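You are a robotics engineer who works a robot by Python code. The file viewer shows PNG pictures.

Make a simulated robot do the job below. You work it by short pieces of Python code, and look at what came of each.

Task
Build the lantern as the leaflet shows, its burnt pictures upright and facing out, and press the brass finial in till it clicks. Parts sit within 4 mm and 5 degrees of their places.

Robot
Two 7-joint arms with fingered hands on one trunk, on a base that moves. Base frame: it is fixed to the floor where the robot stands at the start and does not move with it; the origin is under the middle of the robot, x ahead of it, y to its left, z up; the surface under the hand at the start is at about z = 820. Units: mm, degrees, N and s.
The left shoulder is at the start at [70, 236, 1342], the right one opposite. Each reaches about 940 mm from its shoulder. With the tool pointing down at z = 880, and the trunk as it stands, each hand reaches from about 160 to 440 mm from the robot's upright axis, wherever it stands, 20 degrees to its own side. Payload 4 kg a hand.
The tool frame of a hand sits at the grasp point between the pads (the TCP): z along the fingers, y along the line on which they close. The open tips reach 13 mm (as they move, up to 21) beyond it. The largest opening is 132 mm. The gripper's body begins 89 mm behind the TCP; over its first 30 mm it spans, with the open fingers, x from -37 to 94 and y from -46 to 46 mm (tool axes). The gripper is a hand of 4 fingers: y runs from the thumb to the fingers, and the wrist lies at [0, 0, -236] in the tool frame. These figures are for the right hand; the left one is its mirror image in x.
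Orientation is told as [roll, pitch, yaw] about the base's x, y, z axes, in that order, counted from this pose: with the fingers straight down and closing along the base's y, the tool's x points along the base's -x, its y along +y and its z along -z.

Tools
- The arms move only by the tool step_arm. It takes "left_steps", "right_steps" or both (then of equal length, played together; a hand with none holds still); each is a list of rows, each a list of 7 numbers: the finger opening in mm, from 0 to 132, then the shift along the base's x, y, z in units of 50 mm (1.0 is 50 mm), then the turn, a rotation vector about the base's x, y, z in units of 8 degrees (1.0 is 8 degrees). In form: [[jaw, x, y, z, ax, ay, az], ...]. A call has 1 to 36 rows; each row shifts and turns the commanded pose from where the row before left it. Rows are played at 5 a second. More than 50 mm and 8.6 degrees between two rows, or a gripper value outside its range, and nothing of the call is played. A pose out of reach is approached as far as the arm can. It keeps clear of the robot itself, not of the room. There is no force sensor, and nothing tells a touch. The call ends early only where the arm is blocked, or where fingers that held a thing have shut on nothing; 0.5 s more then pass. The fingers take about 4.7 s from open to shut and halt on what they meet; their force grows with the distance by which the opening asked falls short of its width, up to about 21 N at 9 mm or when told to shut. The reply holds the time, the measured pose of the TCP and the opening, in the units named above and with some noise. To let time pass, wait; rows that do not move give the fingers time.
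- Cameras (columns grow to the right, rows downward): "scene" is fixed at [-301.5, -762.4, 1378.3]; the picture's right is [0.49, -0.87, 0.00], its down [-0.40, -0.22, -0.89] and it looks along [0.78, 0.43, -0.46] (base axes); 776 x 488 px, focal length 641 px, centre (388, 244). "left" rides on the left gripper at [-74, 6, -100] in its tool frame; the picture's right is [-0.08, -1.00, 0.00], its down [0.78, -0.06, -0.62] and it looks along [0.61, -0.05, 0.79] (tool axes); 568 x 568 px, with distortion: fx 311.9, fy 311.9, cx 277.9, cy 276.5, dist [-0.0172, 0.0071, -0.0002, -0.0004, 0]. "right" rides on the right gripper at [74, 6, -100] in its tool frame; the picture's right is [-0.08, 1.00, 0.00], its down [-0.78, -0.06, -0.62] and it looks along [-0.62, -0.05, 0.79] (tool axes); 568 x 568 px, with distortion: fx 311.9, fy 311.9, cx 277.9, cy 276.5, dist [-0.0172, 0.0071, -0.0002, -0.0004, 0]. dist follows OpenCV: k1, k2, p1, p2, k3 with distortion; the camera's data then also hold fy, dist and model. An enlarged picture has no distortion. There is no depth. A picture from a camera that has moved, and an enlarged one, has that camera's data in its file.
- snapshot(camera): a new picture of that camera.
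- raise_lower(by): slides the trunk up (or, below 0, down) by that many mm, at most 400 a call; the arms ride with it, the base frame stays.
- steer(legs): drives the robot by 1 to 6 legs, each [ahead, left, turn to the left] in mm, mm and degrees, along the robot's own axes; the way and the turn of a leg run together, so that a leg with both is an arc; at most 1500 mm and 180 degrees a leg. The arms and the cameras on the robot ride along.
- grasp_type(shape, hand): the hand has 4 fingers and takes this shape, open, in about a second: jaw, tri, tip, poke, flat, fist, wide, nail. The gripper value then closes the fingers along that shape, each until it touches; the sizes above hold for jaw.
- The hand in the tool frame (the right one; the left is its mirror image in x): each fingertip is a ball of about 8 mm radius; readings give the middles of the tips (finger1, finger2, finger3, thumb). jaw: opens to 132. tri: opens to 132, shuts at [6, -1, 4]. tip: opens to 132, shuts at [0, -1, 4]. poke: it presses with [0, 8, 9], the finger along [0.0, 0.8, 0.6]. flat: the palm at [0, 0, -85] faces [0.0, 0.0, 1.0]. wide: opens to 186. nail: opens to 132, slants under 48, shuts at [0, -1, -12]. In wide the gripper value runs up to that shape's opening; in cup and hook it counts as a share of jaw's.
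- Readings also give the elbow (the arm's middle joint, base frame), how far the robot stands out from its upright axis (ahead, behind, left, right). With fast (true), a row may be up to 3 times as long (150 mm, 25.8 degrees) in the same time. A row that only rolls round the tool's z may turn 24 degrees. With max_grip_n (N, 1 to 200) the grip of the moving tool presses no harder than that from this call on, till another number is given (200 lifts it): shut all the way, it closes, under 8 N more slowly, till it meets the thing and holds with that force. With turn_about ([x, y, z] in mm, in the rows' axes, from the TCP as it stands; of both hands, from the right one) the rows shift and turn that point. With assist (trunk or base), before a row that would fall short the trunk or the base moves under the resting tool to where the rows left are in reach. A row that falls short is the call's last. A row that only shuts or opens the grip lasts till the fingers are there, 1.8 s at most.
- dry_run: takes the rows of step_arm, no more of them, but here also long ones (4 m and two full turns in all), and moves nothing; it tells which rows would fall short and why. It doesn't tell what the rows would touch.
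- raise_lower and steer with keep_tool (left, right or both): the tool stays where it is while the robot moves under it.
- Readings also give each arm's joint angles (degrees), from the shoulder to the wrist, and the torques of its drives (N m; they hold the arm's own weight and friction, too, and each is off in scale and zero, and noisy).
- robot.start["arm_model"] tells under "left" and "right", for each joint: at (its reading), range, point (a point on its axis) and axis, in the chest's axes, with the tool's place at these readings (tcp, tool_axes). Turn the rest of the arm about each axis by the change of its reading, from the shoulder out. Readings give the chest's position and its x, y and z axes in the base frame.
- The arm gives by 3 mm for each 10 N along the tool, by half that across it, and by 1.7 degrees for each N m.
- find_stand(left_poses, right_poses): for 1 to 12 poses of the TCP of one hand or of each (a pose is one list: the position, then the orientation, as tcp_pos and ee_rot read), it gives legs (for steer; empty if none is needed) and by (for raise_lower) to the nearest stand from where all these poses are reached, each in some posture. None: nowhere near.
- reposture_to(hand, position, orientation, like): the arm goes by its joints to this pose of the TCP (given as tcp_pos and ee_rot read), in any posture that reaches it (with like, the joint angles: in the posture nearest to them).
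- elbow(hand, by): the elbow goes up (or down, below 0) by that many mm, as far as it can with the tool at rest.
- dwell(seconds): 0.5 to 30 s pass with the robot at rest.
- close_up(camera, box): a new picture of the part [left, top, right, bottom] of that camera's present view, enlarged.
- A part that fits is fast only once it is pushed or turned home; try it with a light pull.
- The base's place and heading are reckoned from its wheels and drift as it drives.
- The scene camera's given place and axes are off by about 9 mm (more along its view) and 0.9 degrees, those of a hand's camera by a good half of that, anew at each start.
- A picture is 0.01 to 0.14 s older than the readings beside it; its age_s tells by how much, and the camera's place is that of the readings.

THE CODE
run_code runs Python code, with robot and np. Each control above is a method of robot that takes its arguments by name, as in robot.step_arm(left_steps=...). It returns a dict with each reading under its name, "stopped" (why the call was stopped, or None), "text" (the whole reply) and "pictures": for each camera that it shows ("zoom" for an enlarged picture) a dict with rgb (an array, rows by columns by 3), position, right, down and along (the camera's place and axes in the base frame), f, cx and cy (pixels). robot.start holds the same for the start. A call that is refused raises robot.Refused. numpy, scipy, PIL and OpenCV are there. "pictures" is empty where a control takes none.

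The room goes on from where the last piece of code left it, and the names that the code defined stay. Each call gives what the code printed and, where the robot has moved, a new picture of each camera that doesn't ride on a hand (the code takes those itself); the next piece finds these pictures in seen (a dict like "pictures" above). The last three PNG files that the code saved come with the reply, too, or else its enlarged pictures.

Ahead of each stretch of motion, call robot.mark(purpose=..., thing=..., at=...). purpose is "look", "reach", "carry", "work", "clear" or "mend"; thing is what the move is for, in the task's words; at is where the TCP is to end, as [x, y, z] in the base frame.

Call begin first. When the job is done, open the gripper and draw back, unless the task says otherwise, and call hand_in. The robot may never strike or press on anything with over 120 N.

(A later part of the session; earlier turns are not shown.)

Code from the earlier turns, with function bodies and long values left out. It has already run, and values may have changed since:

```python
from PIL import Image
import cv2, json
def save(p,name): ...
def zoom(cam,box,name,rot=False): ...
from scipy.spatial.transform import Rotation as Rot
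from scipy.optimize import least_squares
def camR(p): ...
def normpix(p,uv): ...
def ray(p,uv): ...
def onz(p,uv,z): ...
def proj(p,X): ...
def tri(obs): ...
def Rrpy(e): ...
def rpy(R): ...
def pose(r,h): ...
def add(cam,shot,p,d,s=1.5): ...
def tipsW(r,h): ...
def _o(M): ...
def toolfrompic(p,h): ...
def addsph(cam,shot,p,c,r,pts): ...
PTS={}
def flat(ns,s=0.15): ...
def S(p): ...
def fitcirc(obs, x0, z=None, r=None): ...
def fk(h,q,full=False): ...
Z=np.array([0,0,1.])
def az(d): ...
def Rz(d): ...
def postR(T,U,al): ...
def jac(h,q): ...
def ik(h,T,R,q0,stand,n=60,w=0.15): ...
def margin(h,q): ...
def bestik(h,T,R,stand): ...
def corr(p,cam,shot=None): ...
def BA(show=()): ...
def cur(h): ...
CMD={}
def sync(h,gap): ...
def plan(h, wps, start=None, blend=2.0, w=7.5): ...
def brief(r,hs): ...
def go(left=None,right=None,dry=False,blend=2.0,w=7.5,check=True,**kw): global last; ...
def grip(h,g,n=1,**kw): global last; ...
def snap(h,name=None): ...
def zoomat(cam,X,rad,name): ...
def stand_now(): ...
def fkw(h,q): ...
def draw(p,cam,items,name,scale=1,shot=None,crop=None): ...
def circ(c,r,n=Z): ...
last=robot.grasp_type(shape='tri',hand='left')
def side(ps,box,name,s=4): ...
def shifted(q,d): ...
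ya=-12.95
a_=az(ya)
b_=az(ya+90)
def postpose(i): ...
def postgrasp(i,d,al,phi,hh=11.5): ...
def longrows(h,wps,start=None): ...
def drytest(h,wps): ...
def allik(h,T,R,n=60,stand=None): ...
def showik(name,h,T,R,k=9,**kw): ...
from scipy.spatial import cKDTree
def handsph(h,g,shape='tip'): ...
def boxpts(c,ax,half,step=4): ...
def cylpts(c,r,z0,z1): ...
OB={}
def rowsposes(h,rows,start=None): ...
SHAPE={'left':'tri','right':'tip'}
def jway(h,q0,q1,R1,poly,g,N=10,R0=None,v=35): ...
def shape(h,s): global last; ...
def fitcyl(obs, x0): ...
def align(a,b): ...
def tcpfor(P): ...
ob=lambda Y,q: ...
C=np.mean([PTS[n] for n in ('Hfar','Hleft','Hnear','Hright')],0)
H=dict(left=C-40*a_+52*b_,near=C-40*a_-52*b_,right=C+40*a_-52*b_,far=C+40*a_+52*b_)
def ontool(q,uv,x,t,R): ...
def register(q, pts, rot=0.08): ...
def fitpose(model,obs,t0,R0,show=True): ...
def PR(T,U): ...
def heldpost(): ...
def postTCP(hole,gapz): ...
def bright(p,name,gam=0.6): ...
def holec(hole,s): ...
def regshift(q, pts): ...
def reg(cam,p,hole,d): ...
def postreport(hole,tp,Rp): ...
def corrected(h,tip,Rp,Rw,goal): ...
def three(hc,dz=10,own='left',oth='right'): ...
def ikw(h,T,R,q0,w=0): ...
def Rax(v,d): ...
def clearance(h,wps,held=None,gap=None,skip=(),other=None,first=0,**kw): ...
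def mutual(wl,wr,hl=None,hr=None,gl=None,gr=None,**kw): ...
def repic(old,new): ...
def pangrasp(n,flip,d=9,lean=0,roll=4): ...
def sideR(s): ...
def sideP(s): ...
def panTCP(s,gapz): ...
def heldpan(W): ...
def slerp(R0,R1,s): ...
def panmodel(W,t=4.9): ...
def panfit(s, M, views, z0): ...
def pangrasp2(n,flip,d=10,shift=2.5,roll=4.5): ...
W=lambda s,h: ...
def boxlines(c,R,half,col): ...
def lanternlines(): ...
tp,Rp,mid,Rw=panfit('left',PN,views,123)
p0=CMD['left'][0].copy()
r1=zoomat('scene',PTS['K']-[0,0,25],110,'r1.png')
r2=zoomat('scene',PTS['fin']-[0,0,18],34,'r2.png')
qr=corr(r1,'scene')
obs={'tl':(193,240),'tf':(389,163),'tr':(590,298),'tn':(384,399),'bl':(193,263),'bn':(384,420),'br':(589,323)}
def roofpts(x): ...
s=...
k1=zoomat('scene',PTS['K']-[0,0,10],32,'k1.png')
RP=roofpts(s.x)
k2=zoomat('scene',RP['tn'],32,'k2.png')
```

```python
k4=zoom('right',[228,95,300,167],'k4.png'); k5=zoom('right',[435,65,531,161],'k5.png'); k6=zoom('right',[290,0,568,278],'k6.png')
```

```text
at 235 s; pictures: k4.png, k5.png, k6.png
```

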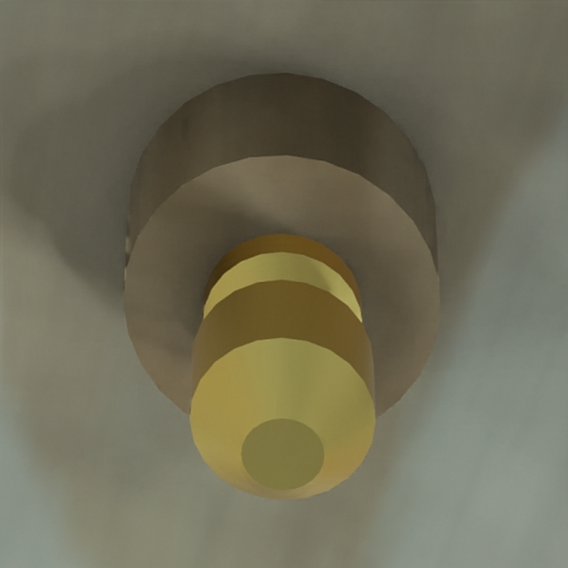

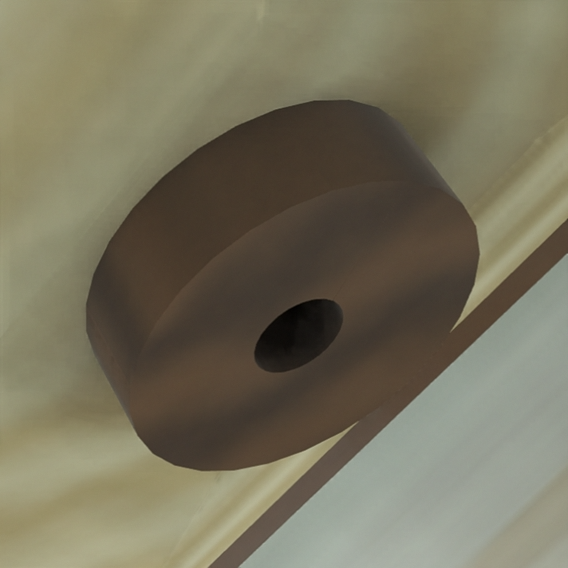

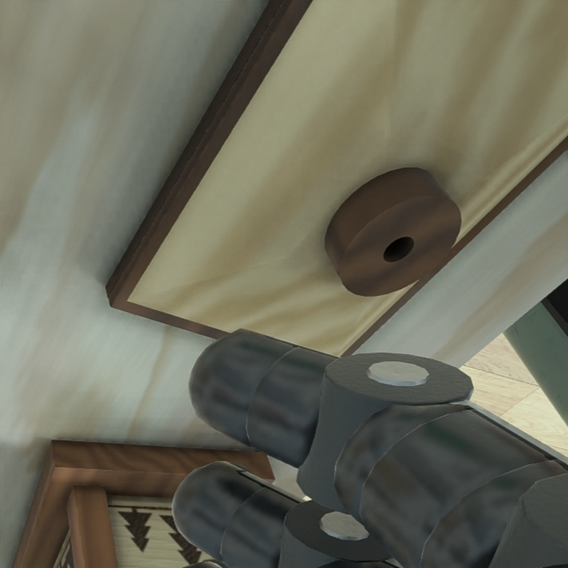

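```python
qk1=corr(k1,'scene');qk5=corr(k5,'right');qk4=corr(k4,'right');qr2=corr(r2,'scene')
print('hole',tri([(qk1,(391,179)),(qk5,(298.5,335.5))]))
print('fin top',tri([(qr2,(394,132)),(qk4,(282.5,454))]))
print('knob top',fitcirc([(qk1,[(261,181),(521,183),(391,110),(391,251),(300,232),(480,233)]),(qk5,[(479,250),(215,471),(390,181),(250,232),(160,320),(300,449)])],[410,-433,872,17]))
print('knob hole',fitcirc([(qk1,[(358,179),(424,180),(391,161),(391,197)]),(qk5,[(254,356),(343,316),(322,298),(275,373)])],[410,-433,872,4]))
print('knob foot',fitcirc([(qk1,[(259,285),(515,290),(388,353),(300,335),(480,332)]),(qk5,[(86,322),(335,100),(200,146),(120,228)])],[410,-433,852,17]))
print('fin body top',fitcirc([(qr2,[(327,164),(458,166),(392,195)]),(qk4,[(190,415),(375,418),(283,338),(283,500)])],[558,-417,850,9]))
print('fin body bot',fitcirc([(qr2,[(325,221),(454,224),(390,254)]),(qk4,[(283,280),(210,315),(355,316)])],[558,-417,842,9]))
print('collar top',fitcirc([(qr2,[(329,260),(445,262),(387,287)]),(qk4,[(283,252),(204,312),(361,312)])],[558,-417,837,8]))
print('collar bot',fitcirc([(qr2,[(329,277),(443,279),(386,305)]),(qk4,[(283,234),(215,270),(350,270)])],[558,-417,834,8]))
print('holder top',fitcirc([(qr2,[(270,277),(501,281),(386,334)]),(qk4,[(283,155),(124,295),(440,300)])],[558,-417,834,16]))
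print('holder bot',fitcirc([(qr2,[(267,352),(496,358),(384,413)]),(qk4,[(283,72),(140,155),(425,158)])],[558,-417,820,16]))
qk2=corr(k2,'scene'); print(onz(qk2,(384,322),819.75),RP['bn'])
for u in [(384,272),(385,236)]:
    o,d=ray(qk2,u); X=onz(qk2,(384,322),819.75); k=((X-o)[:2]@d[:2])/(d[:2]@d[:2]); print(o+k*d)
l1=zoom('scene',[428,160,448,182],'l1.png')
```

```text
hole (array([ 410.3 , -432.48,  872.31]), [0.7, 0.7])
fin top (array([ 558.57, -416.54,  857.24]), [0.7, 0.7])
knob top (array([ 409.69, -432.16,  872.12,   16.98]), 1.04)
knob hole (array([ 410.37, -432.17,  871.88,    4.44]), 0.94)
knob foot (array([ 409.99, -432.39,  856.03,   16.76]), 0.86)
fin body top (array([ 558.62, -416.26,  852.2 ,    9.22]), 0.91)
fin body bot (array([ 558.55, -416.62,  842.33,    8.36]), 1.18)
collar top (array([ 558.58, -416.55,  836.64,    7.85]), 1.17)
collar bot (array([ 558.52, -416.67,  833.59,    7.48]), 0.99)
holder top (array([ 558.59, -416.52,  833.84,   15.91]), 1.02)
holder bot (array([ 558.36, -417.01,  821.21,   15.86]), 0.63)
[ 327.15 -471.74  819.75] [ 327.68 -471.68  819.75]
[ 327.05 -471.52  827.99]
[ 327.03 -471.48  833.89]
at 235 s; pictures: l1.png
```

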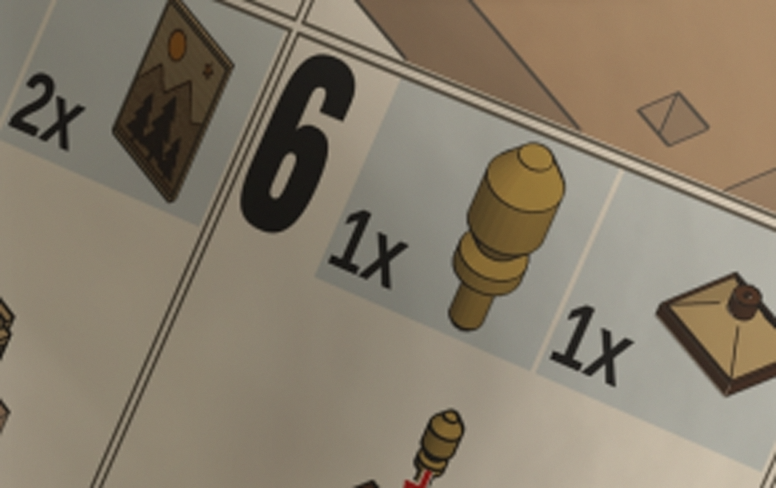

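```python
K=np.array([410.3,-432.3,872.0]); FIN=np.array([558.6,-416.5,833.8]); roofyaw=-25.2
p0=CMD['left'][0].copy()
TL=C+185*az(62); TL[2]=1005
LW=[(p0+[0,0,56],None,18,20),(p0+[0,0,66]+30*b_,Rrpy([3,0,-5]),70,30),(TL,Rrpy([0,0,55]),70,35)]
go(left=LW,dry=True); clearance('left',LW,first=4)
RK=Rrpy([0,0,88]); TK=K+[0,0,-1.5]-RK@[6.5,-1,0]
SHAPE['right']='tri'
RW_=[(TK+[0,0,45],RK,56,30)]
go(right=RW_,dry=True); clearance('right',RW_,gap=132)
RK2=Rz(ya-roofyaw)@RK; K2=C+[0,0,120+44.25]; TK2=K2+[0,0,-1.5]-RK2@[6.5,-1,0]
print(ya,TK,TK2)
RW2=RW_+[(TK,RK,56,30),(TK+[0,0,150],RK,34,40),(TK2+[0,0,30],RK2,34,40),(TK2,RK2,34,40)]
go(right=RW2,dry=True); clearance('right',RW2,other=[TL,Rrpy([0,0,55]),70])
SHAPE['right']='jaw'
print(last['text'][-1800:])
```

```text
14 rows; every row is in reach
left fingertips at the last pose, as now bent (base frame): [[565.0, -29.0, 999.0], [552.0, -48.0, 999.0], [539.0, -67.0, 999.0], [567.0, -59.0, 1001.0]]
left 14 rows; clearance {'postL': (50.3, 5, [0, -44, 4]), 'postF': (36.3, 7, [0, -44, 4]), 'panBack': (43.2, 7, [0, -44, 4]), 'panFront': (56.7, 5, [0, -44, 4])}
8 rows; every row is in reach
right fingertips at the last pose, as now bent (base frame): [[367.0, -447.0, 908.0], [367.0, -424.0, 908.0], [367.0, -401.0, 908.0], [454.0, -427.0, 910.0]]
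right 8 rows; clearance {'roof': (53.0, 6, [0, 74, 5])}
-12.95 [ 409.53 -425.77  870.5 ] [ 470.71 -209.01 1002.46]
20 rows; right hand would fall short: row 17, 18, 19 (row 17: the arm would meet the other arm; short by 18.0 mm and 1.0 degrees; the last pose is in reach with the trunk moved by -350.0 mm; with assist the robot looks for a place from which the rows are in reach)
right fingertips at the last pose, as now bent (base frame): [[433.0, -239.0, 995.0], [429.0, -216.0, 995.0], [424.0, -194.0, 995.0], [515.0, -201.0, 997.0]]
right 20 rows; clearance {'roof': (13.4, 8, [0, 36, 5]), 'postR': (53.9, 20, [23, 25, 5]), 'postN': (33.8, 20, [23, 25, 5]), 'postL': (50.7, 20, [0, 25, 5]), 'postF': (37.3, 20, [0, -26, 4]), 'panBack': (34.0, 20, [0, -26, 4]), 'panRight': (37.4, 20, [23, 25, 5]), 'panFront': (32.3, 20, [0, 25, 5]), 'table': (53.9, 8, [0, 36, 5])}
t: 234.9
left_tcp_pos: [485.3, -164.6, 949.0]
left_ee_rot: [5.5, -0.2, -13.5]
left_finger_gap: 2.6
left_shape: jaw
left_fingertips: [[-23.6, 8.8, 4.5], [-0.3, 8.4, 5.3], [23.5, 7.6, 5.0], [-0.4, -10.2, 2.8]]
left_joint angles: [107.4, 23.6, -128.0, 119.3, -61.1, 0.0, -85.2]
left_joint torques: [17.67, 1.51, 4.17, 0.59, -0.15, -0.05, 0.1]
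left_elbow: [514.7, 38.3, 1422.4]
right_tcp_pos: [545.5, -474.8, 998.6]
right_ee_rot: [0.0, -20.1, 88.1]
right_finger_gap: 69.9
right_shape: jaw
right_fingertips: [[22.8, 42.1, 6.1], [0.3, 41.4, 6.4], [-23.2, 43.5, 6.2], [-0.1, -44.5, 4.1]]
right_joint angles: [105.9, 30.2, -125.4, 88.1, -48.1, 28.9, -43.2]
right_joint torques: [24.12, -1.34, 7.42, -1.87, 0.6, 0.47, 0.12]
right_elbow: [275.2, -660.6, 1410.1]
left joints allow a turn about the tool's z of: [90.0, -260.0]
trunk travel left (down, up): [-821.0, 119.0]
robot x, y, heading: [39.5, -175.1, -18.0]
stands out: [654.0, 288.0, 429.0, 473.0]
chest position: [42.3, -178.7, 1343.0]
chest axes: [[0.9514, -0.3079, -0.004], [0.3079, 0.9514, 0.0003], [0.0037, -0.0015, 1.0]]
at 235 s; pictures: scene
```

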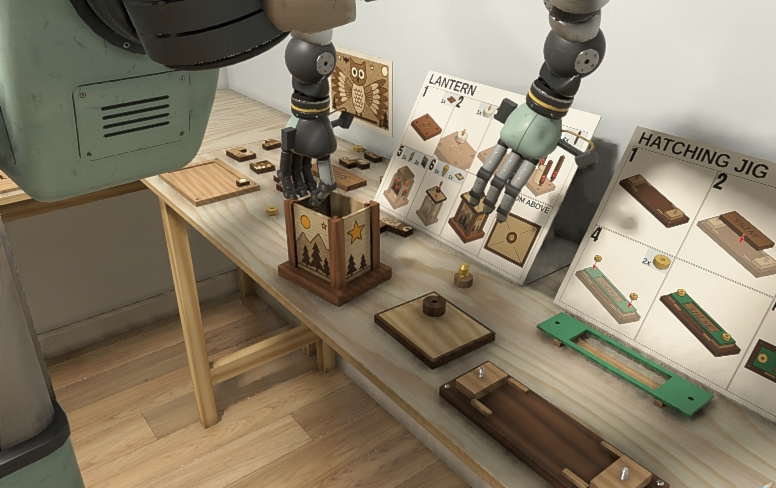

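```python
d=go(left=LW,right=RW2,dry=True)
assert 'every row is in reach' in d['text']
robot.mark(purpose='clear',thing='left star panel',at=TL.round(1).tolist())
grip('left',18)
go(left=LW)
w2=snap('left','w2.png'); w1=zoomat('scene',C+[0,0,60],115,'w1.png'); w3=zoomat('right',C+[0,0,110],85,'w3.png')
```

```text
20 rows; every row is in reach
left fingertips at the last pose, as now bent (base frame): [[565.0, -29.0, 999.0], [552.0, -48.0, 999.0], [539.0, -67.0, 999.0], [567.0, -59.0, 1001.0]]
right fingertips at the last pose, as now bent (base frame): [[433.0, -239.0, 995.0], [429.0, -216.0, 995.0], [424.0, -194.0, 995.0], [515.0, -201.0, 997.0]]
left joints allow a turn about the tool's z of : [90.0, -260.0]
left t 236.2 [485.6, -162.8, 947.6] [5.5, -0.1, -13.5] gap 17.3 tips [[-23.4, 17.1, 5.0], [0.0, 17.2, 5.9], [23.8, 17.2, 5.3], [0.0, -18.7, 3.4]] q [107.4, 23.6, -128.0, 119.4, -61.1, 0.0, -85.1] tau [17.65, 0.74, 4.23, 0.0, -0.25, 0.06, 0.08] elbow [514.7, 38.3, 1422.4] chest [42.3, -178.6, 1343.0]
left 14 rows; off by [-0.9  -0.71 -0.8 ] [0.06 0.08 0.2 ]
left joints allow a turn about the tool's z of : [130.0, -220.0]
left t 239.4 [558.8, -52.6, 1004.2] [0.1, 0.0, 55.2] gap 69.6 tips [[-22.9, 43.0, 6.0], [0.3, 42.7, 5.7], [22.5, 43.1, 6.6], [0.0, -43.7, 4.4]] q [115.8, 50.4, -128.4, 118.6, -66.8, 5.6, -43.0] tau [15.64, -2.71, 5.76, -0.62, -0.14, -0.05, 0.02] elbow [466.8, 195.2, 1428.2] chest [43.3, -178.9, 1339.9]
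at 239 s; pictures: scene, w2.png, w1.png, w3.png
```

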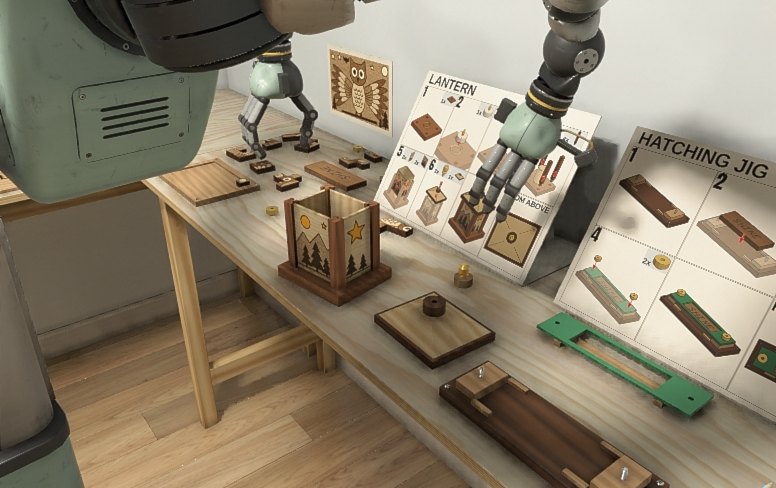

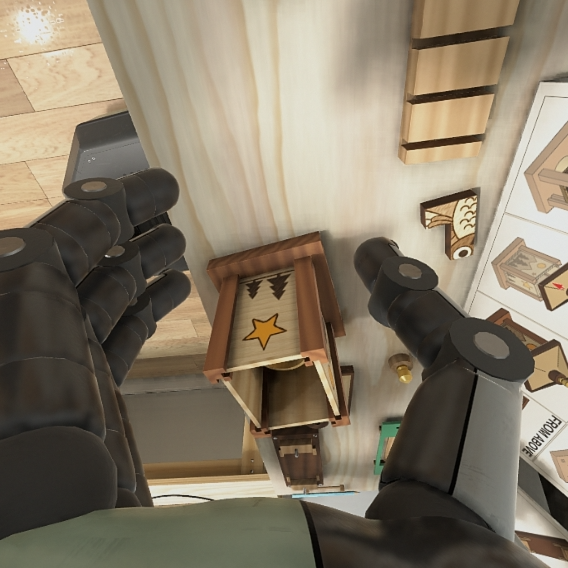

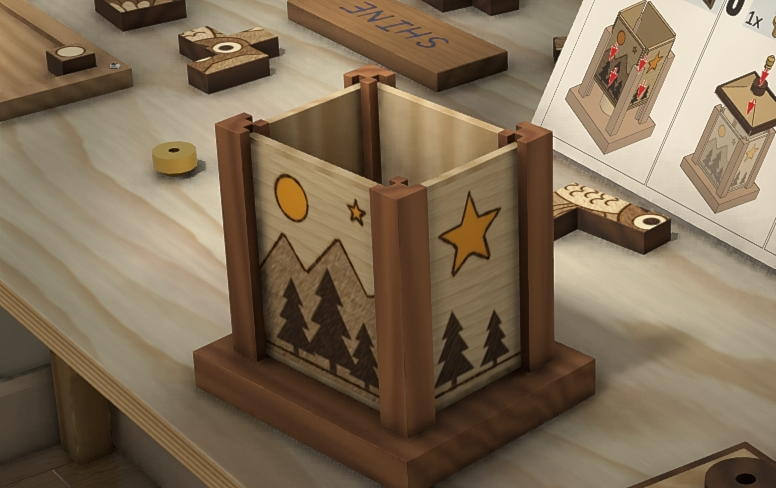

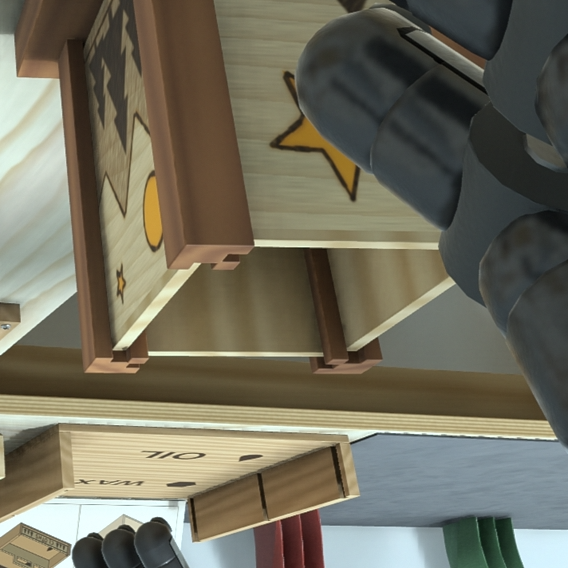

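```python
Lref=zoom('left',[150,225,430,505],'Lref0.png'); draw(Lref,'left',lanternlines(),'Lref.png',scale=2); draw(w1,'scene',lanternlines(),'Sref.png',scale=2); Sref=w1
robot.mark(purpose='reach',thing='roof',at=TK.round(1).tolist())
shape('right','tri')
go(right=[(TK+[0,0,30],RK,56,22)])
x1=snap('right','x1.png'); draw(x1,'right',[(circ(K,17),(0,255,0))],'x1.png')
```

```text
right 10 rows; off by [-1.43  1.57 -1.8 ] [ 0.5  -0.02 -0.1 ]
right joints allow a turn about the tool's z of : [200.0, -160.0]
right t 243.2 [408.1, -424.2, 898.7] [0.0, -0.5, 87.9] gap 56.1 tips [[22.5, 36.5, 5.1], [0.1, 35.7, 4.8], [-22.5, 99.9, -9.7], [-0.1, -38.2, 4.2]] q [97.7, 24.9, -125.4, 113.6, -57.2, -5.8, -21.1] tau [21.53, -0.08, 6.3, 0.75, 0.11, 0.31, 0.1] elbow [303.1, -640.1, 1366.5] chest [42.5, -177.6, 1341.3]
at 243 s; pictures: scene, Lref.png, Sref.png, x1.png
```

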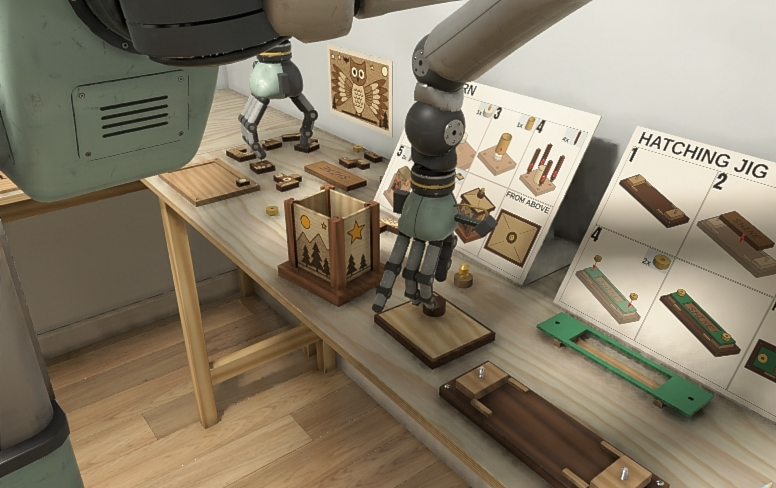

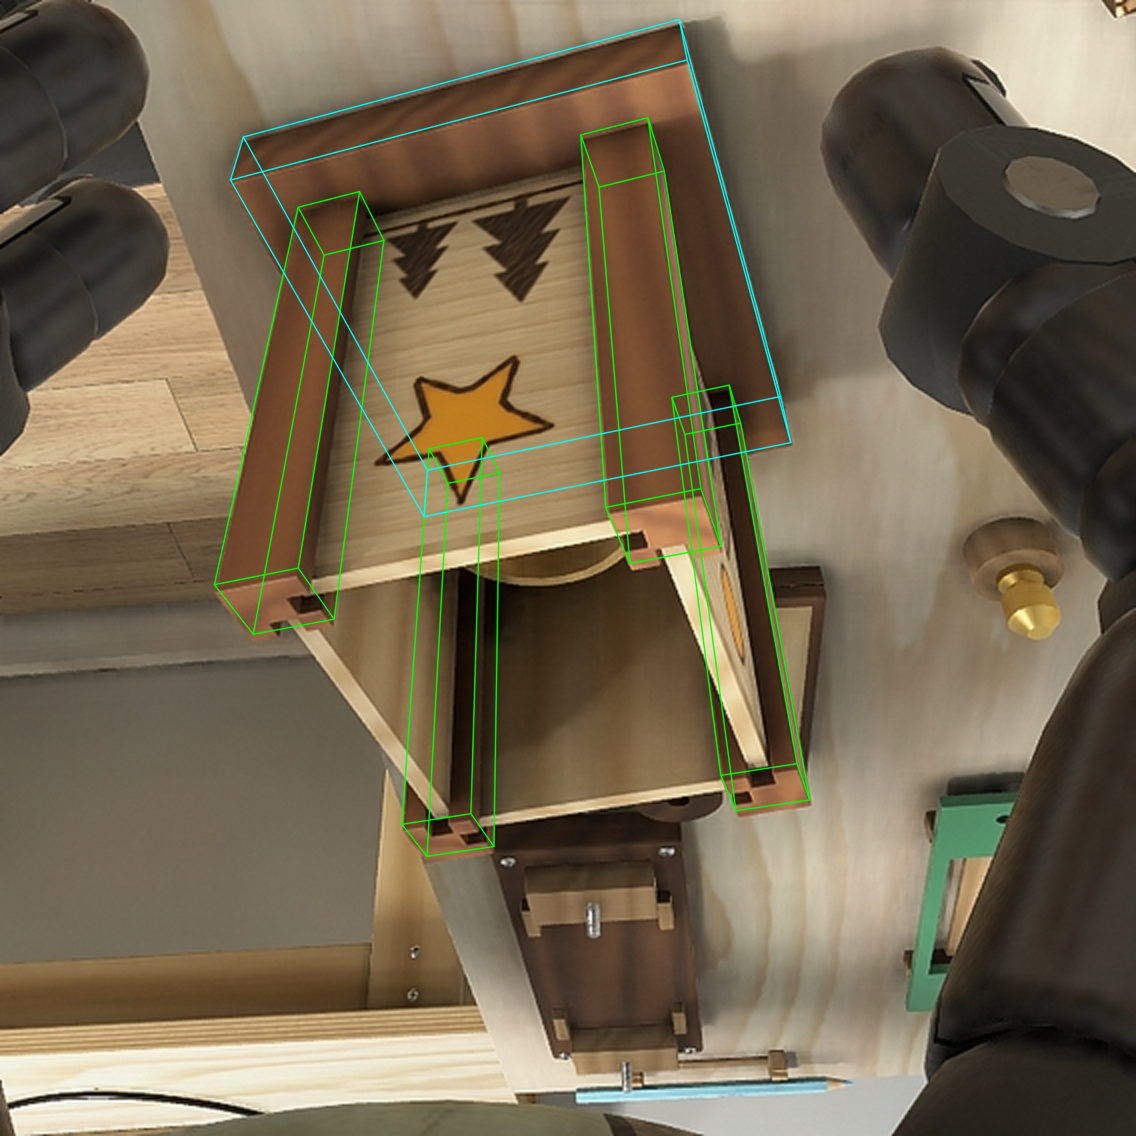

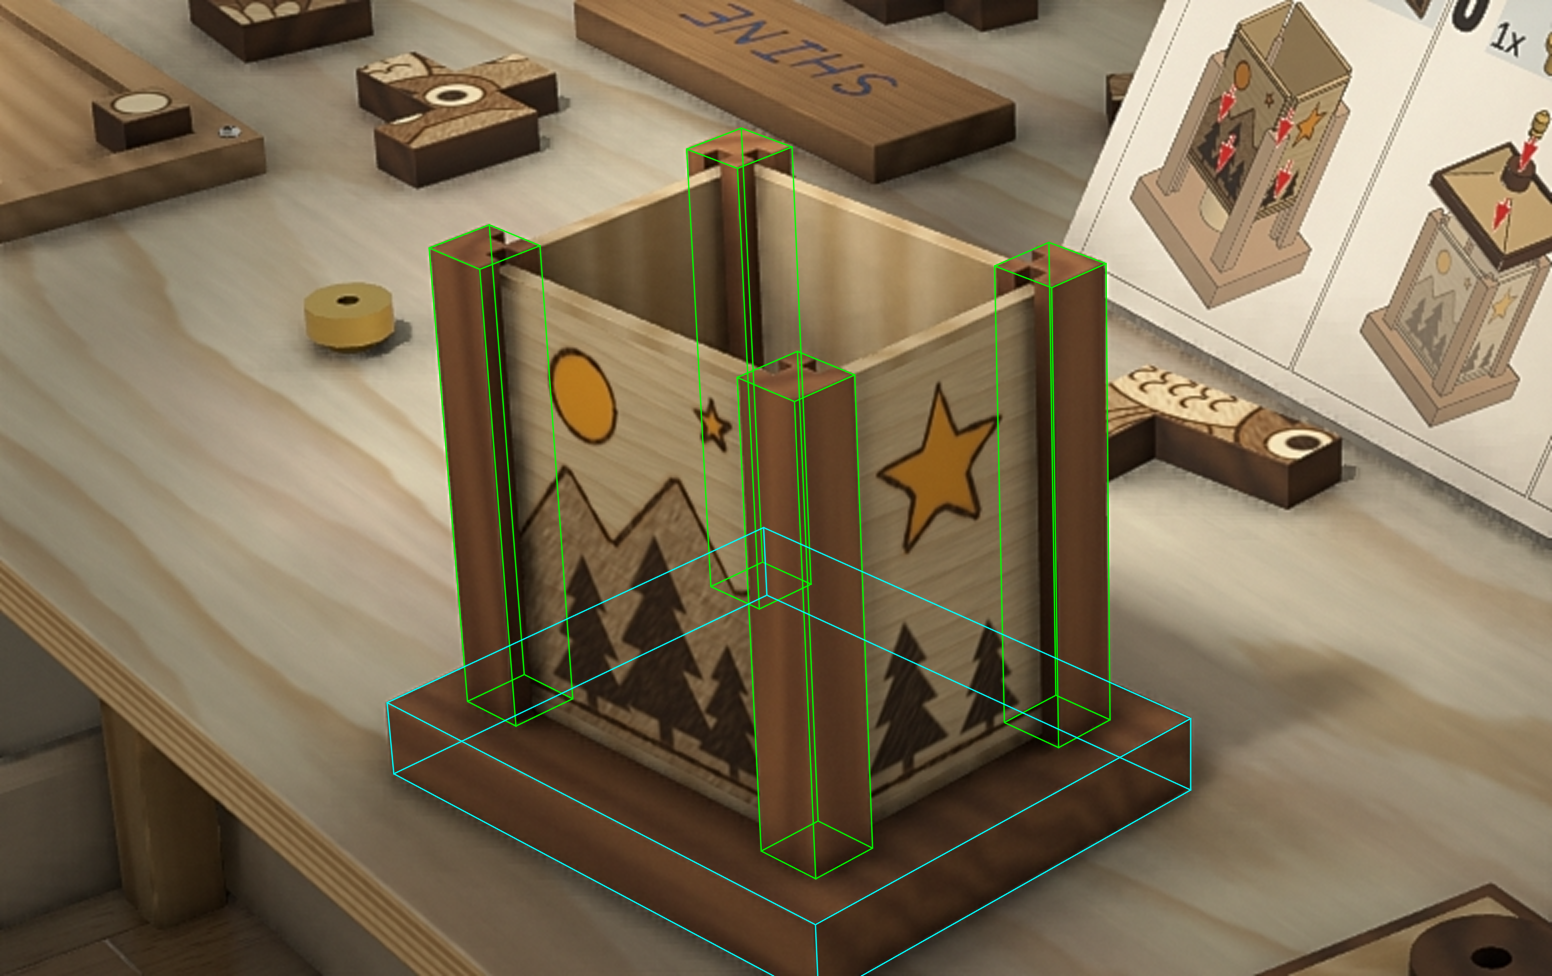

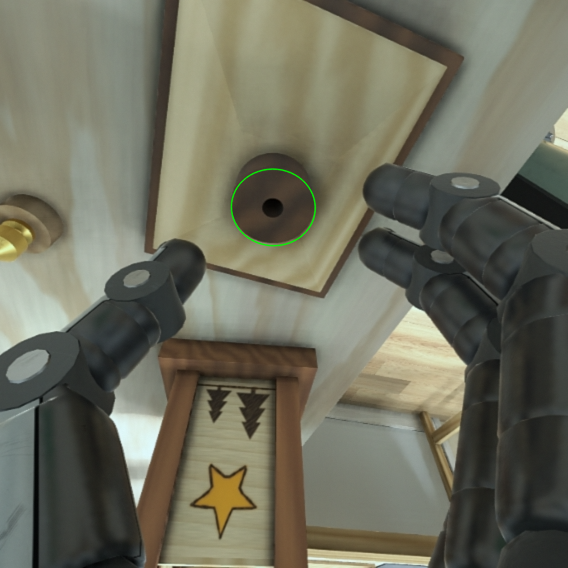

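```python
t,R=cur('right'); print(t-CMD['right'][0],rpy(R),R.T@(K-t))
x2=zoomat('right',K,30,'x2.png')
tt,RR=toolfrompic(x1,'right'); X=onz(corr(x1,'right'),(273,208),K[2]+tt[2]-t[2]); print(RR.T@(X-tt))
```

```text
[-1.28  1.33 -1.55] [-0.04 -0.44 87.97] [ 7.99 -2.31 26.89]
[ 8.77 -1.97 26.9 ]
at 243 s; pictures: x2.png
```

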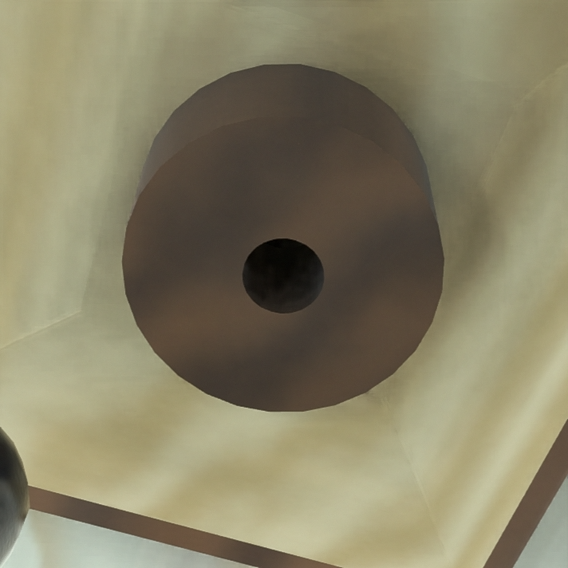

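```python
go(right=[(TK+[1.3,-1.5,1.5+1.0],None,48,10)],blend=1)
grip('right',0,max_grip_n=10)
x1=snap('right','x1.png'); x2=zoomat('scene',K-[0,0,15],75,'x2.png'); x3=zoomat('right',K,40,'x3.png')
```

```text
right 4 rows; off by [-0.43  0.77 -0.6 ] [-0.11 -0.3  -0.1 ]
right joints allow a turn about the tool's z of : [200.0, -150.0]
right t 244.5 [410.4, -426.5, 872.4] [-0.3, 0.1, 87.9] gap 48.6 tips [[22.5, 32.0, 4.5], [-0.1, 31.7, 4.7], [-23.1, 100.5, -10.6], [0.3, -33.4, 2.9]] q [93.3, 24.6, -125.2, 110.3, -56.8, -8.6, -23.6] tau [21.55, 0.39, 6.17, 1.28, 0.13, 0.17, 0.16] elbow [305.5, -638.9, 1344.2] chest [42.3, -178.2, 1341.8]
right joints allow a turn about the tool's z of : [200.0, -150.0]
right t 246.8 [410.7, -426.4, 872.5] [-0.3, 0.1, 87.9] gap 24.7 tips [[22.3, 14.5, 5.0], [-0.4, 21.1, 4.6], [-23.3, 96.6, -7.0], [-0.4, -24.2, 3.5]] q [93.3, 24.6, -125.3, 110.3, -56.8, -8.7, -23.6] tau [20.75, -0.1, 6.4, 1.44, 0.16, 0.25, 0.13] elbow [305.5, -638.9, 1344.2] chest [42.5, -178.1, 1341.8]
at 247 s; pictures: scene, x1.png, x2.png, x3.png
```

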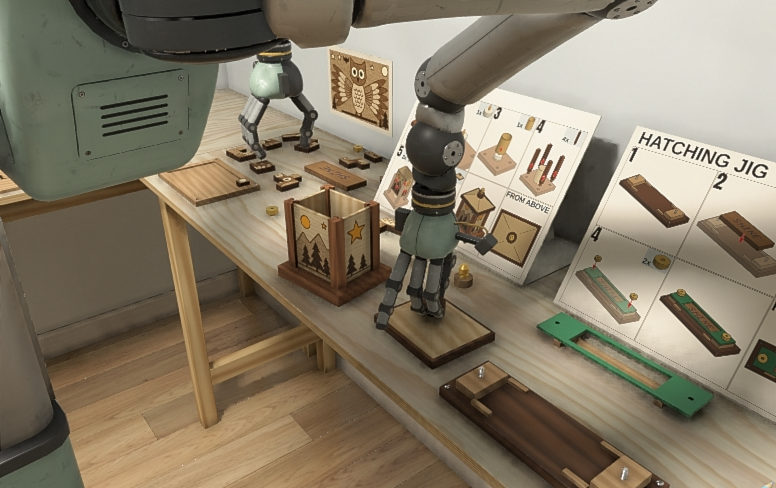

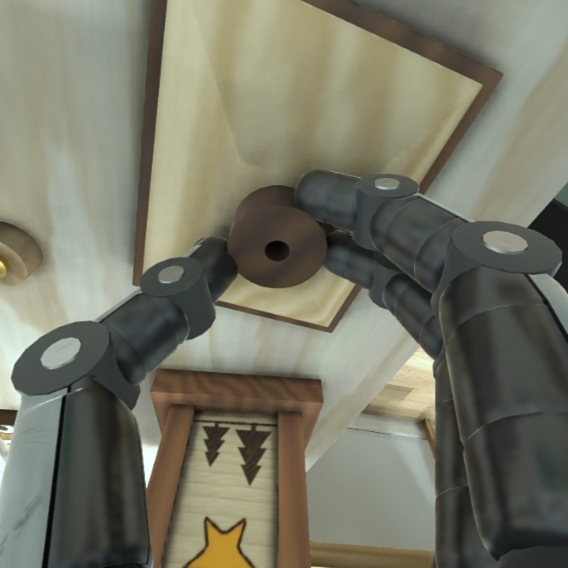

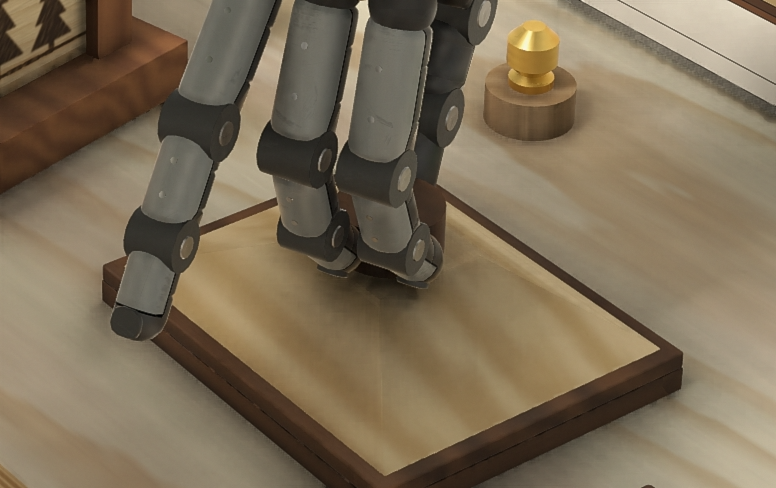

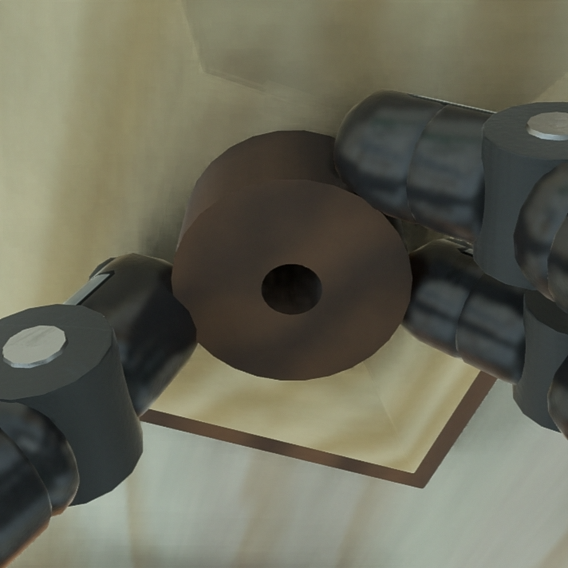

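```python
rown0=x1; rk0=zoom('right',[180,150,380,350],'y0.png')
robot.mark(purpose='carry',thing='roof',at=TK2.round(1).tolist())
p0=CMD['right'][0].copy()
go(right=[(p0+[0,0,22],None,0,8)],blend=1)
y1=snap('right','y1.png'); rk1=zoom('right',[180,150,380,350],'y2.png')
Image.fromarray(np.concatenate([rk0['rgb'],rk1['rgb']],1)).save('y2.png'); y3=zoomat('scene',K-[0,0,15],85,'y3.png')
```

```text
right 4 rows; off by [-0.83  0.07 -1.4 ] [-0.11 -0.3  -0.1 ]
right joints allow a turn about the tool's z of : [200.0, -150.0]
right t 248.1 [410.0, -427.2, 893.6] [-0.3, 0.1, 87.9] gap 24.5 tips [[22.8, 12.9, 4.9], [-0.4, 21.1, 4.6], [-22.6, 78.9, 2.7], [-0.4, -24.2, 3.5]] q [95.7, 25.5, -123.9, 112.6, -58.7, -7.1, -22.3] tau [21.11, -0.55, 6.73, 0.66, 0.05, 0.29, 0.1] elbow [302.9, -643.9, 1360.8] chest [42.4, -178.0, 1341.8]
at 248 s; pictures: scene, y1.png, y2.png, y3.png
```

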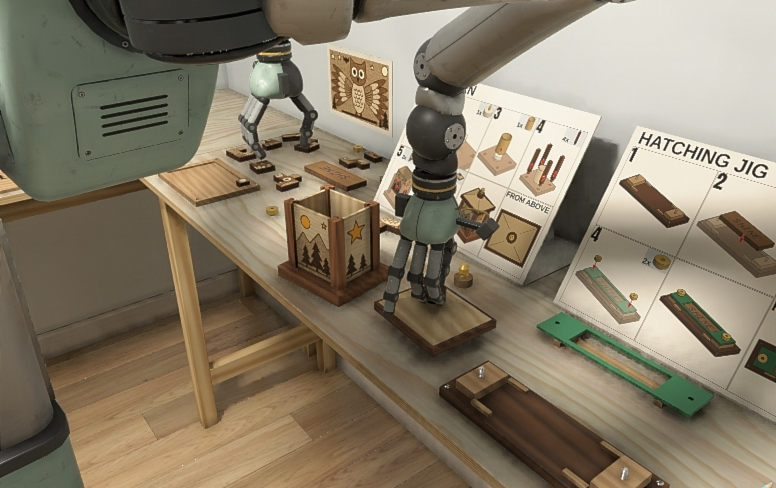

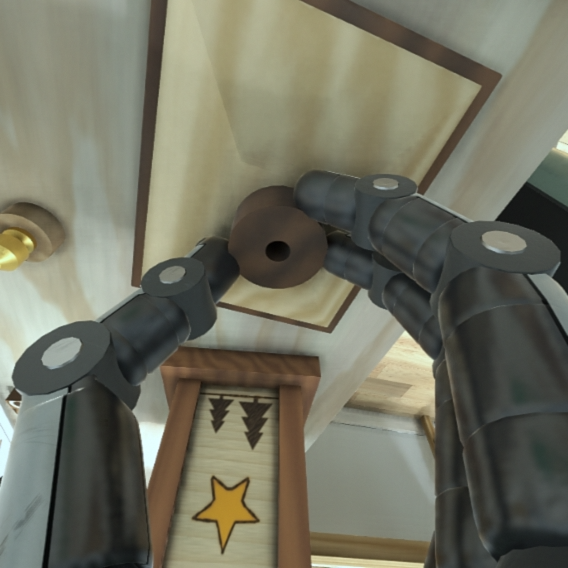

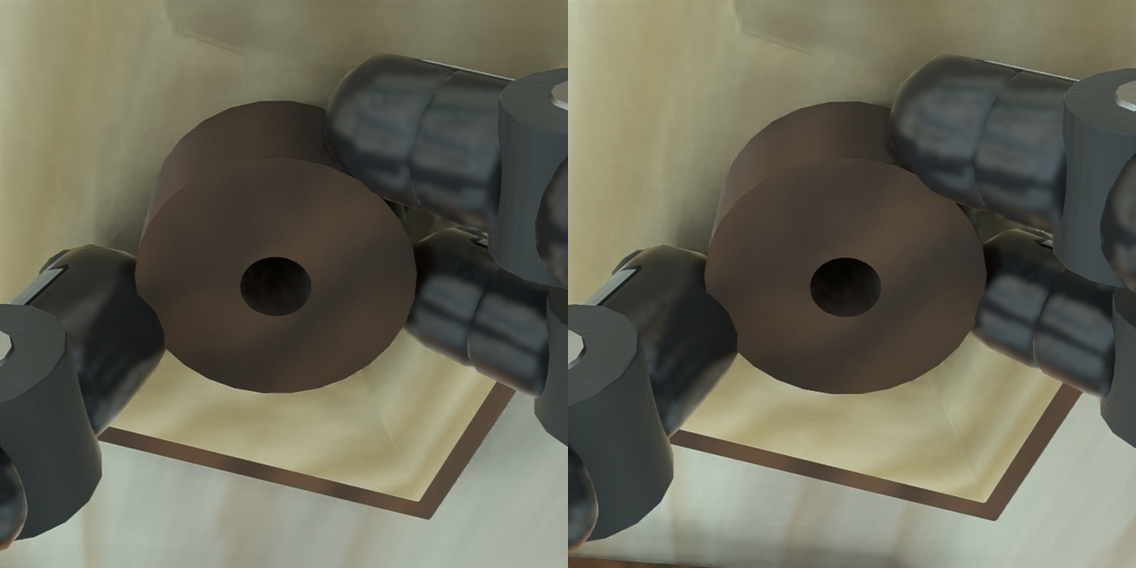

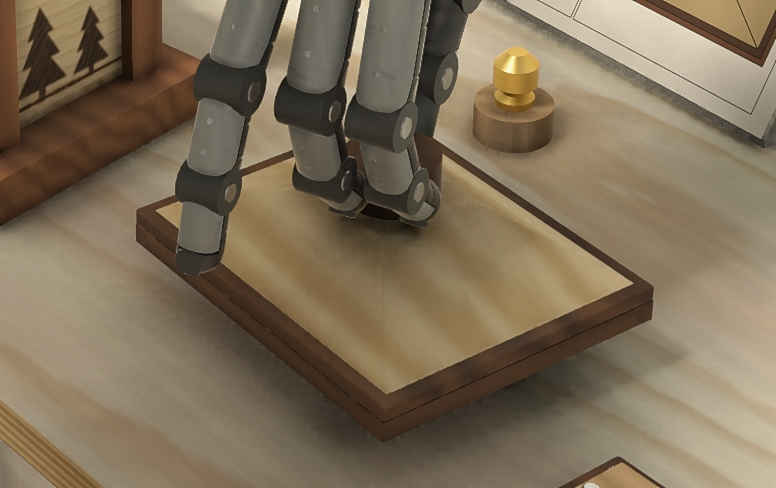

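```python
sg={'l':(-1,1),'f':(1,1),'r':(1,-1),'n':(-1,-1)}
RM={a+k:(59*v[0],71*v[1],z_) for k,v in sg.items() for a,z_ in (('t',14),('m',8),('b',0))}; RM['hole']=(0,0,52.2)
tr_,Rr_=fitpose(RM,[(corr(y1,'right'),dict(tn=(502,74),tl=(331,333),tf=(132,286),hole=(277.3,250.7))),(corr(y3,'scene'),dict(tl=(136,210),bl=(136,240),bn=(383,442),br=(652,319),tr=(653,287)))],K-[0,0,31],Rz(roofyaw))
print(tr_,np.degrees(Rot.from_matrix(Rr_).as_rotvec()))
goal=C+[0,0,124]
Tg,Rg=corrected('right',tr_,Rr_,Rz(ya),goal); print(Tg,rpy(Rg))
p0=CMD['right'][0].copy(); u=(Tg-p0)*[1,1,0]
wp=[(p0+0.2*u+[0,0,Tg[2]-p0[2]+2],slerp(CMD['right'][1],Rg,0.6),0,27),(p0+0.45*u+[0,0,Tg[2]-p0[2]+18],Rg,0,27),(Tg+[0,0,14],Rg,0,27),(Tg,Rg,0,8)]
t,R=cur('right'); ed=np.array([(x,y,0) for x in np.linspace(-59,59,13) for y in np.linspace(-71,71,15)]); held=np.c_[(tr_+ed@Rr_.T-t)@R,np.zeros(len(ed))]
rows,_=plan('right',wp)
for (tt,RR,g) in rowsposes('right',rows,None):
    W=tt+held[:,:3]@RR.T; print(tt.round(0),min(cKDTree(OB[k]).query(W)[0].min() for k in ('postR','postN','panRight')).round(1))
```

```text
res [[1.4, 2.4], [0.1, 2.9], [-1.3, 2.1], [-2.3, 3.4], [-0.7, -0.0], [-0.4, 2.9], [1.2, 1.8], [0.8, 2.0], [3.1, 0.0]]
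[ 409.93 -433.13  841.92] [  0.18   0.13 -25.38]
[ 472.5  -209.42 1016.76] [ -0.1    0.2  100.43]
[ 411. -425.  901.] 80.9
[ 413. -419.  919.] 75.3
[ 416. -410.  943.] 67.7
[ 418. -402.  967.] 60.3
[ 420. -393.  992.] 52.9
[ 424. -381. 1013.] 41.8
[ 429. -362. 1025.] 27.2
[ 436. -338. 1031.] 19.7
[ 443. -313. 1034.] 22.3
[ 450. -288. 1033.] 21.7
[ 457. -263. 1033.] 20.9
[ 464. -238. 1032.] 20.1
[ 470. -218. 1030.] 17.9
[ 472. -210. 1024.] 12.5
[ 472. -209. 1019.] 7.1
[ 472. -209. 1017.] 5.2
at 248 s; pictures: none, as the robot has not moved
```

```python
go(right=wp)
z1=zoomat('scene',C+[0,0,125],68,'z1.png'); z2=zoomat('left',C+[0,0,112]+35*b_,85,'z2.png'); z3=snap('right','z3.png')
```

```text
right 16 rows; off by [-0.8   2.02 -0.56] [-0.03  0.19 -0.23]
right joints allow a turn about the tool's z of : [190.0, -170.0]
right t 251.8 [471.7, -207.4, 1016.2] [0.1, 0.2, 100.2] gap 23.9 tips [[23.9, 13.5, 6.4], [-0.4, 21.1, 4.6], [-23.4, 78.1, 4.2], [-0.4, -24.2, 3.5]] q [106.0, -6.5, -108.8, 95.9, -68.1, 13.5, -15.8] tau [20.75, 2.35, 7.16, -1.96, 0.18, 0.18, 0.07] elbow [364.5, -457.8, 1426.5] chest [42.9, -177.3, 1340.4]
at 252 s; pictures: scene, z1.png, z2.png, z3.png
```

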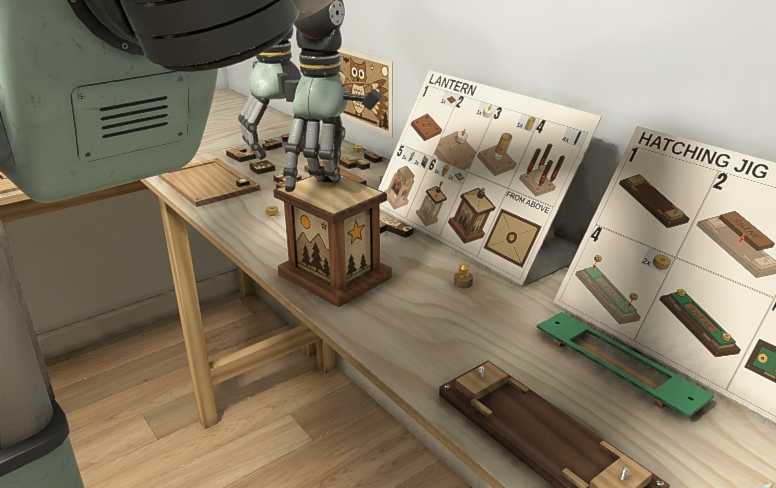

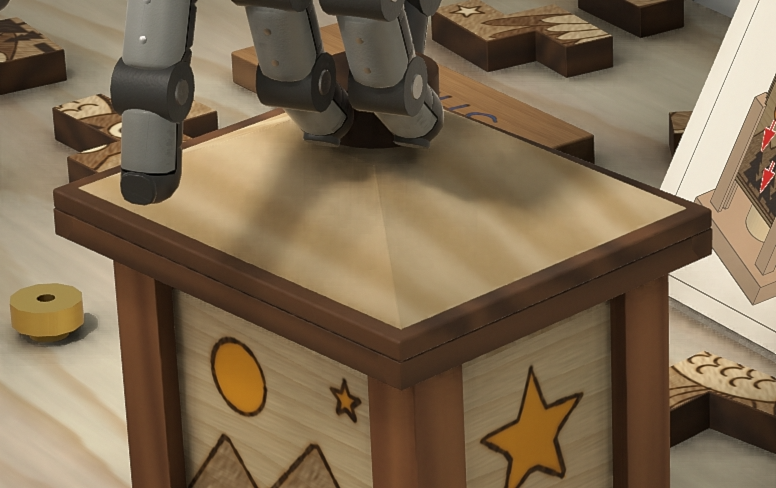

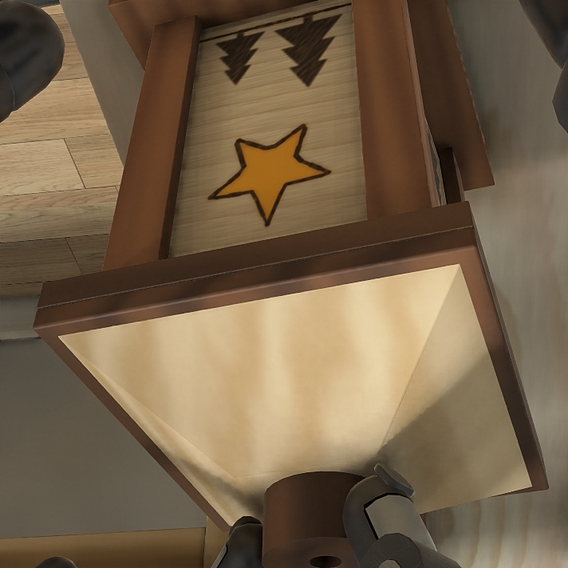

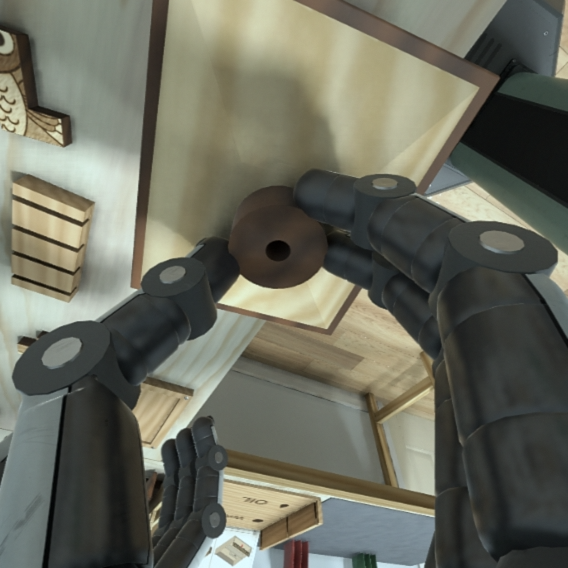

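```python
def pc(k,sa,sb,z): return H[k]+8.9*(sa*a_+sb*b_)+[0,0,z]
qL0=corr(Lref,'left')
pts=[(pc('left',-1,1,120),(107.5,292)),(pc('far',1,1,120),(350,244)),(pc('far',-1,1,120),(302.5,253.5)),(pc('right',1,-1,120),(404,400)),(pc('near',-1,-1,120),(214,427.5)),(pc('far',-1,1,0),(290.5,68.5)),(pc('far',1,1,0),(324,60)),(C-62.5*a_+75*b_,(115.5,90.5)),(C+62.5*a_-75*b_,(395,222))]
qL,xs,res=register(qL0,pts); print(xs,res.tolist())
Lnow=zoom('left',[150,225,430,505],'Lnow.png')
g=lambda p:cv2.cvtColor(p['rgb'],cv2.COLOR_RGB2GRAY).astype(np.float32)
sh=cv2.phaseCorrelate(g(Lref)[40:250,130:340],g(Lnow)[40:250,130:340],cv2.createHanningWindow((210,210),cv2.CV_32F)); print(sh)
def leftq(p):
    # present left-camera picture, placed by the registered reference
    q=corr(repic(p,Lref),'left'); dR=camR(qL)@camR(qL0).T; q['position']=qL['position']; q['right'],q['down'],q['along']=(dR@camR(q)).T; return q
for k,v in sg.items(): RM['i'+k]=(54*v[0],66*v[1],14)
im=cv2.resize(z1['rgb'],None,fx=2,fy=2,interpolation=cv2.INTER_CUBIC); Image.fromarray((255*(im/255.)**0.6).astype(np.uint8)).save('z1b.png')
im=cv2.resize(Lnow['rgb'],None,fx=2,fy=2,interpolation=cv2.INTER_CUBIC); Image.fromarray((255*(im/255.)**0.7).astype(np.uint8)).save('Lnow.png')
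```

```text
[ 0.23  0.6   0.36  0.03  0.   -0.  ] [[0.3, 0.4], [-0.1, 0.6], [0.5, 0.4], [0.1, -0.4], [-0.5, 0.2], [-0.1, -0.6], [-0.4, -0.6], [-0.1, -0.2], [-0.0, -0.7]]
((1.1515431753058323, 1.6917796091005073), 0.9976705410843524)
at 252 s; pictures: z1b.png, Lnow.png
```

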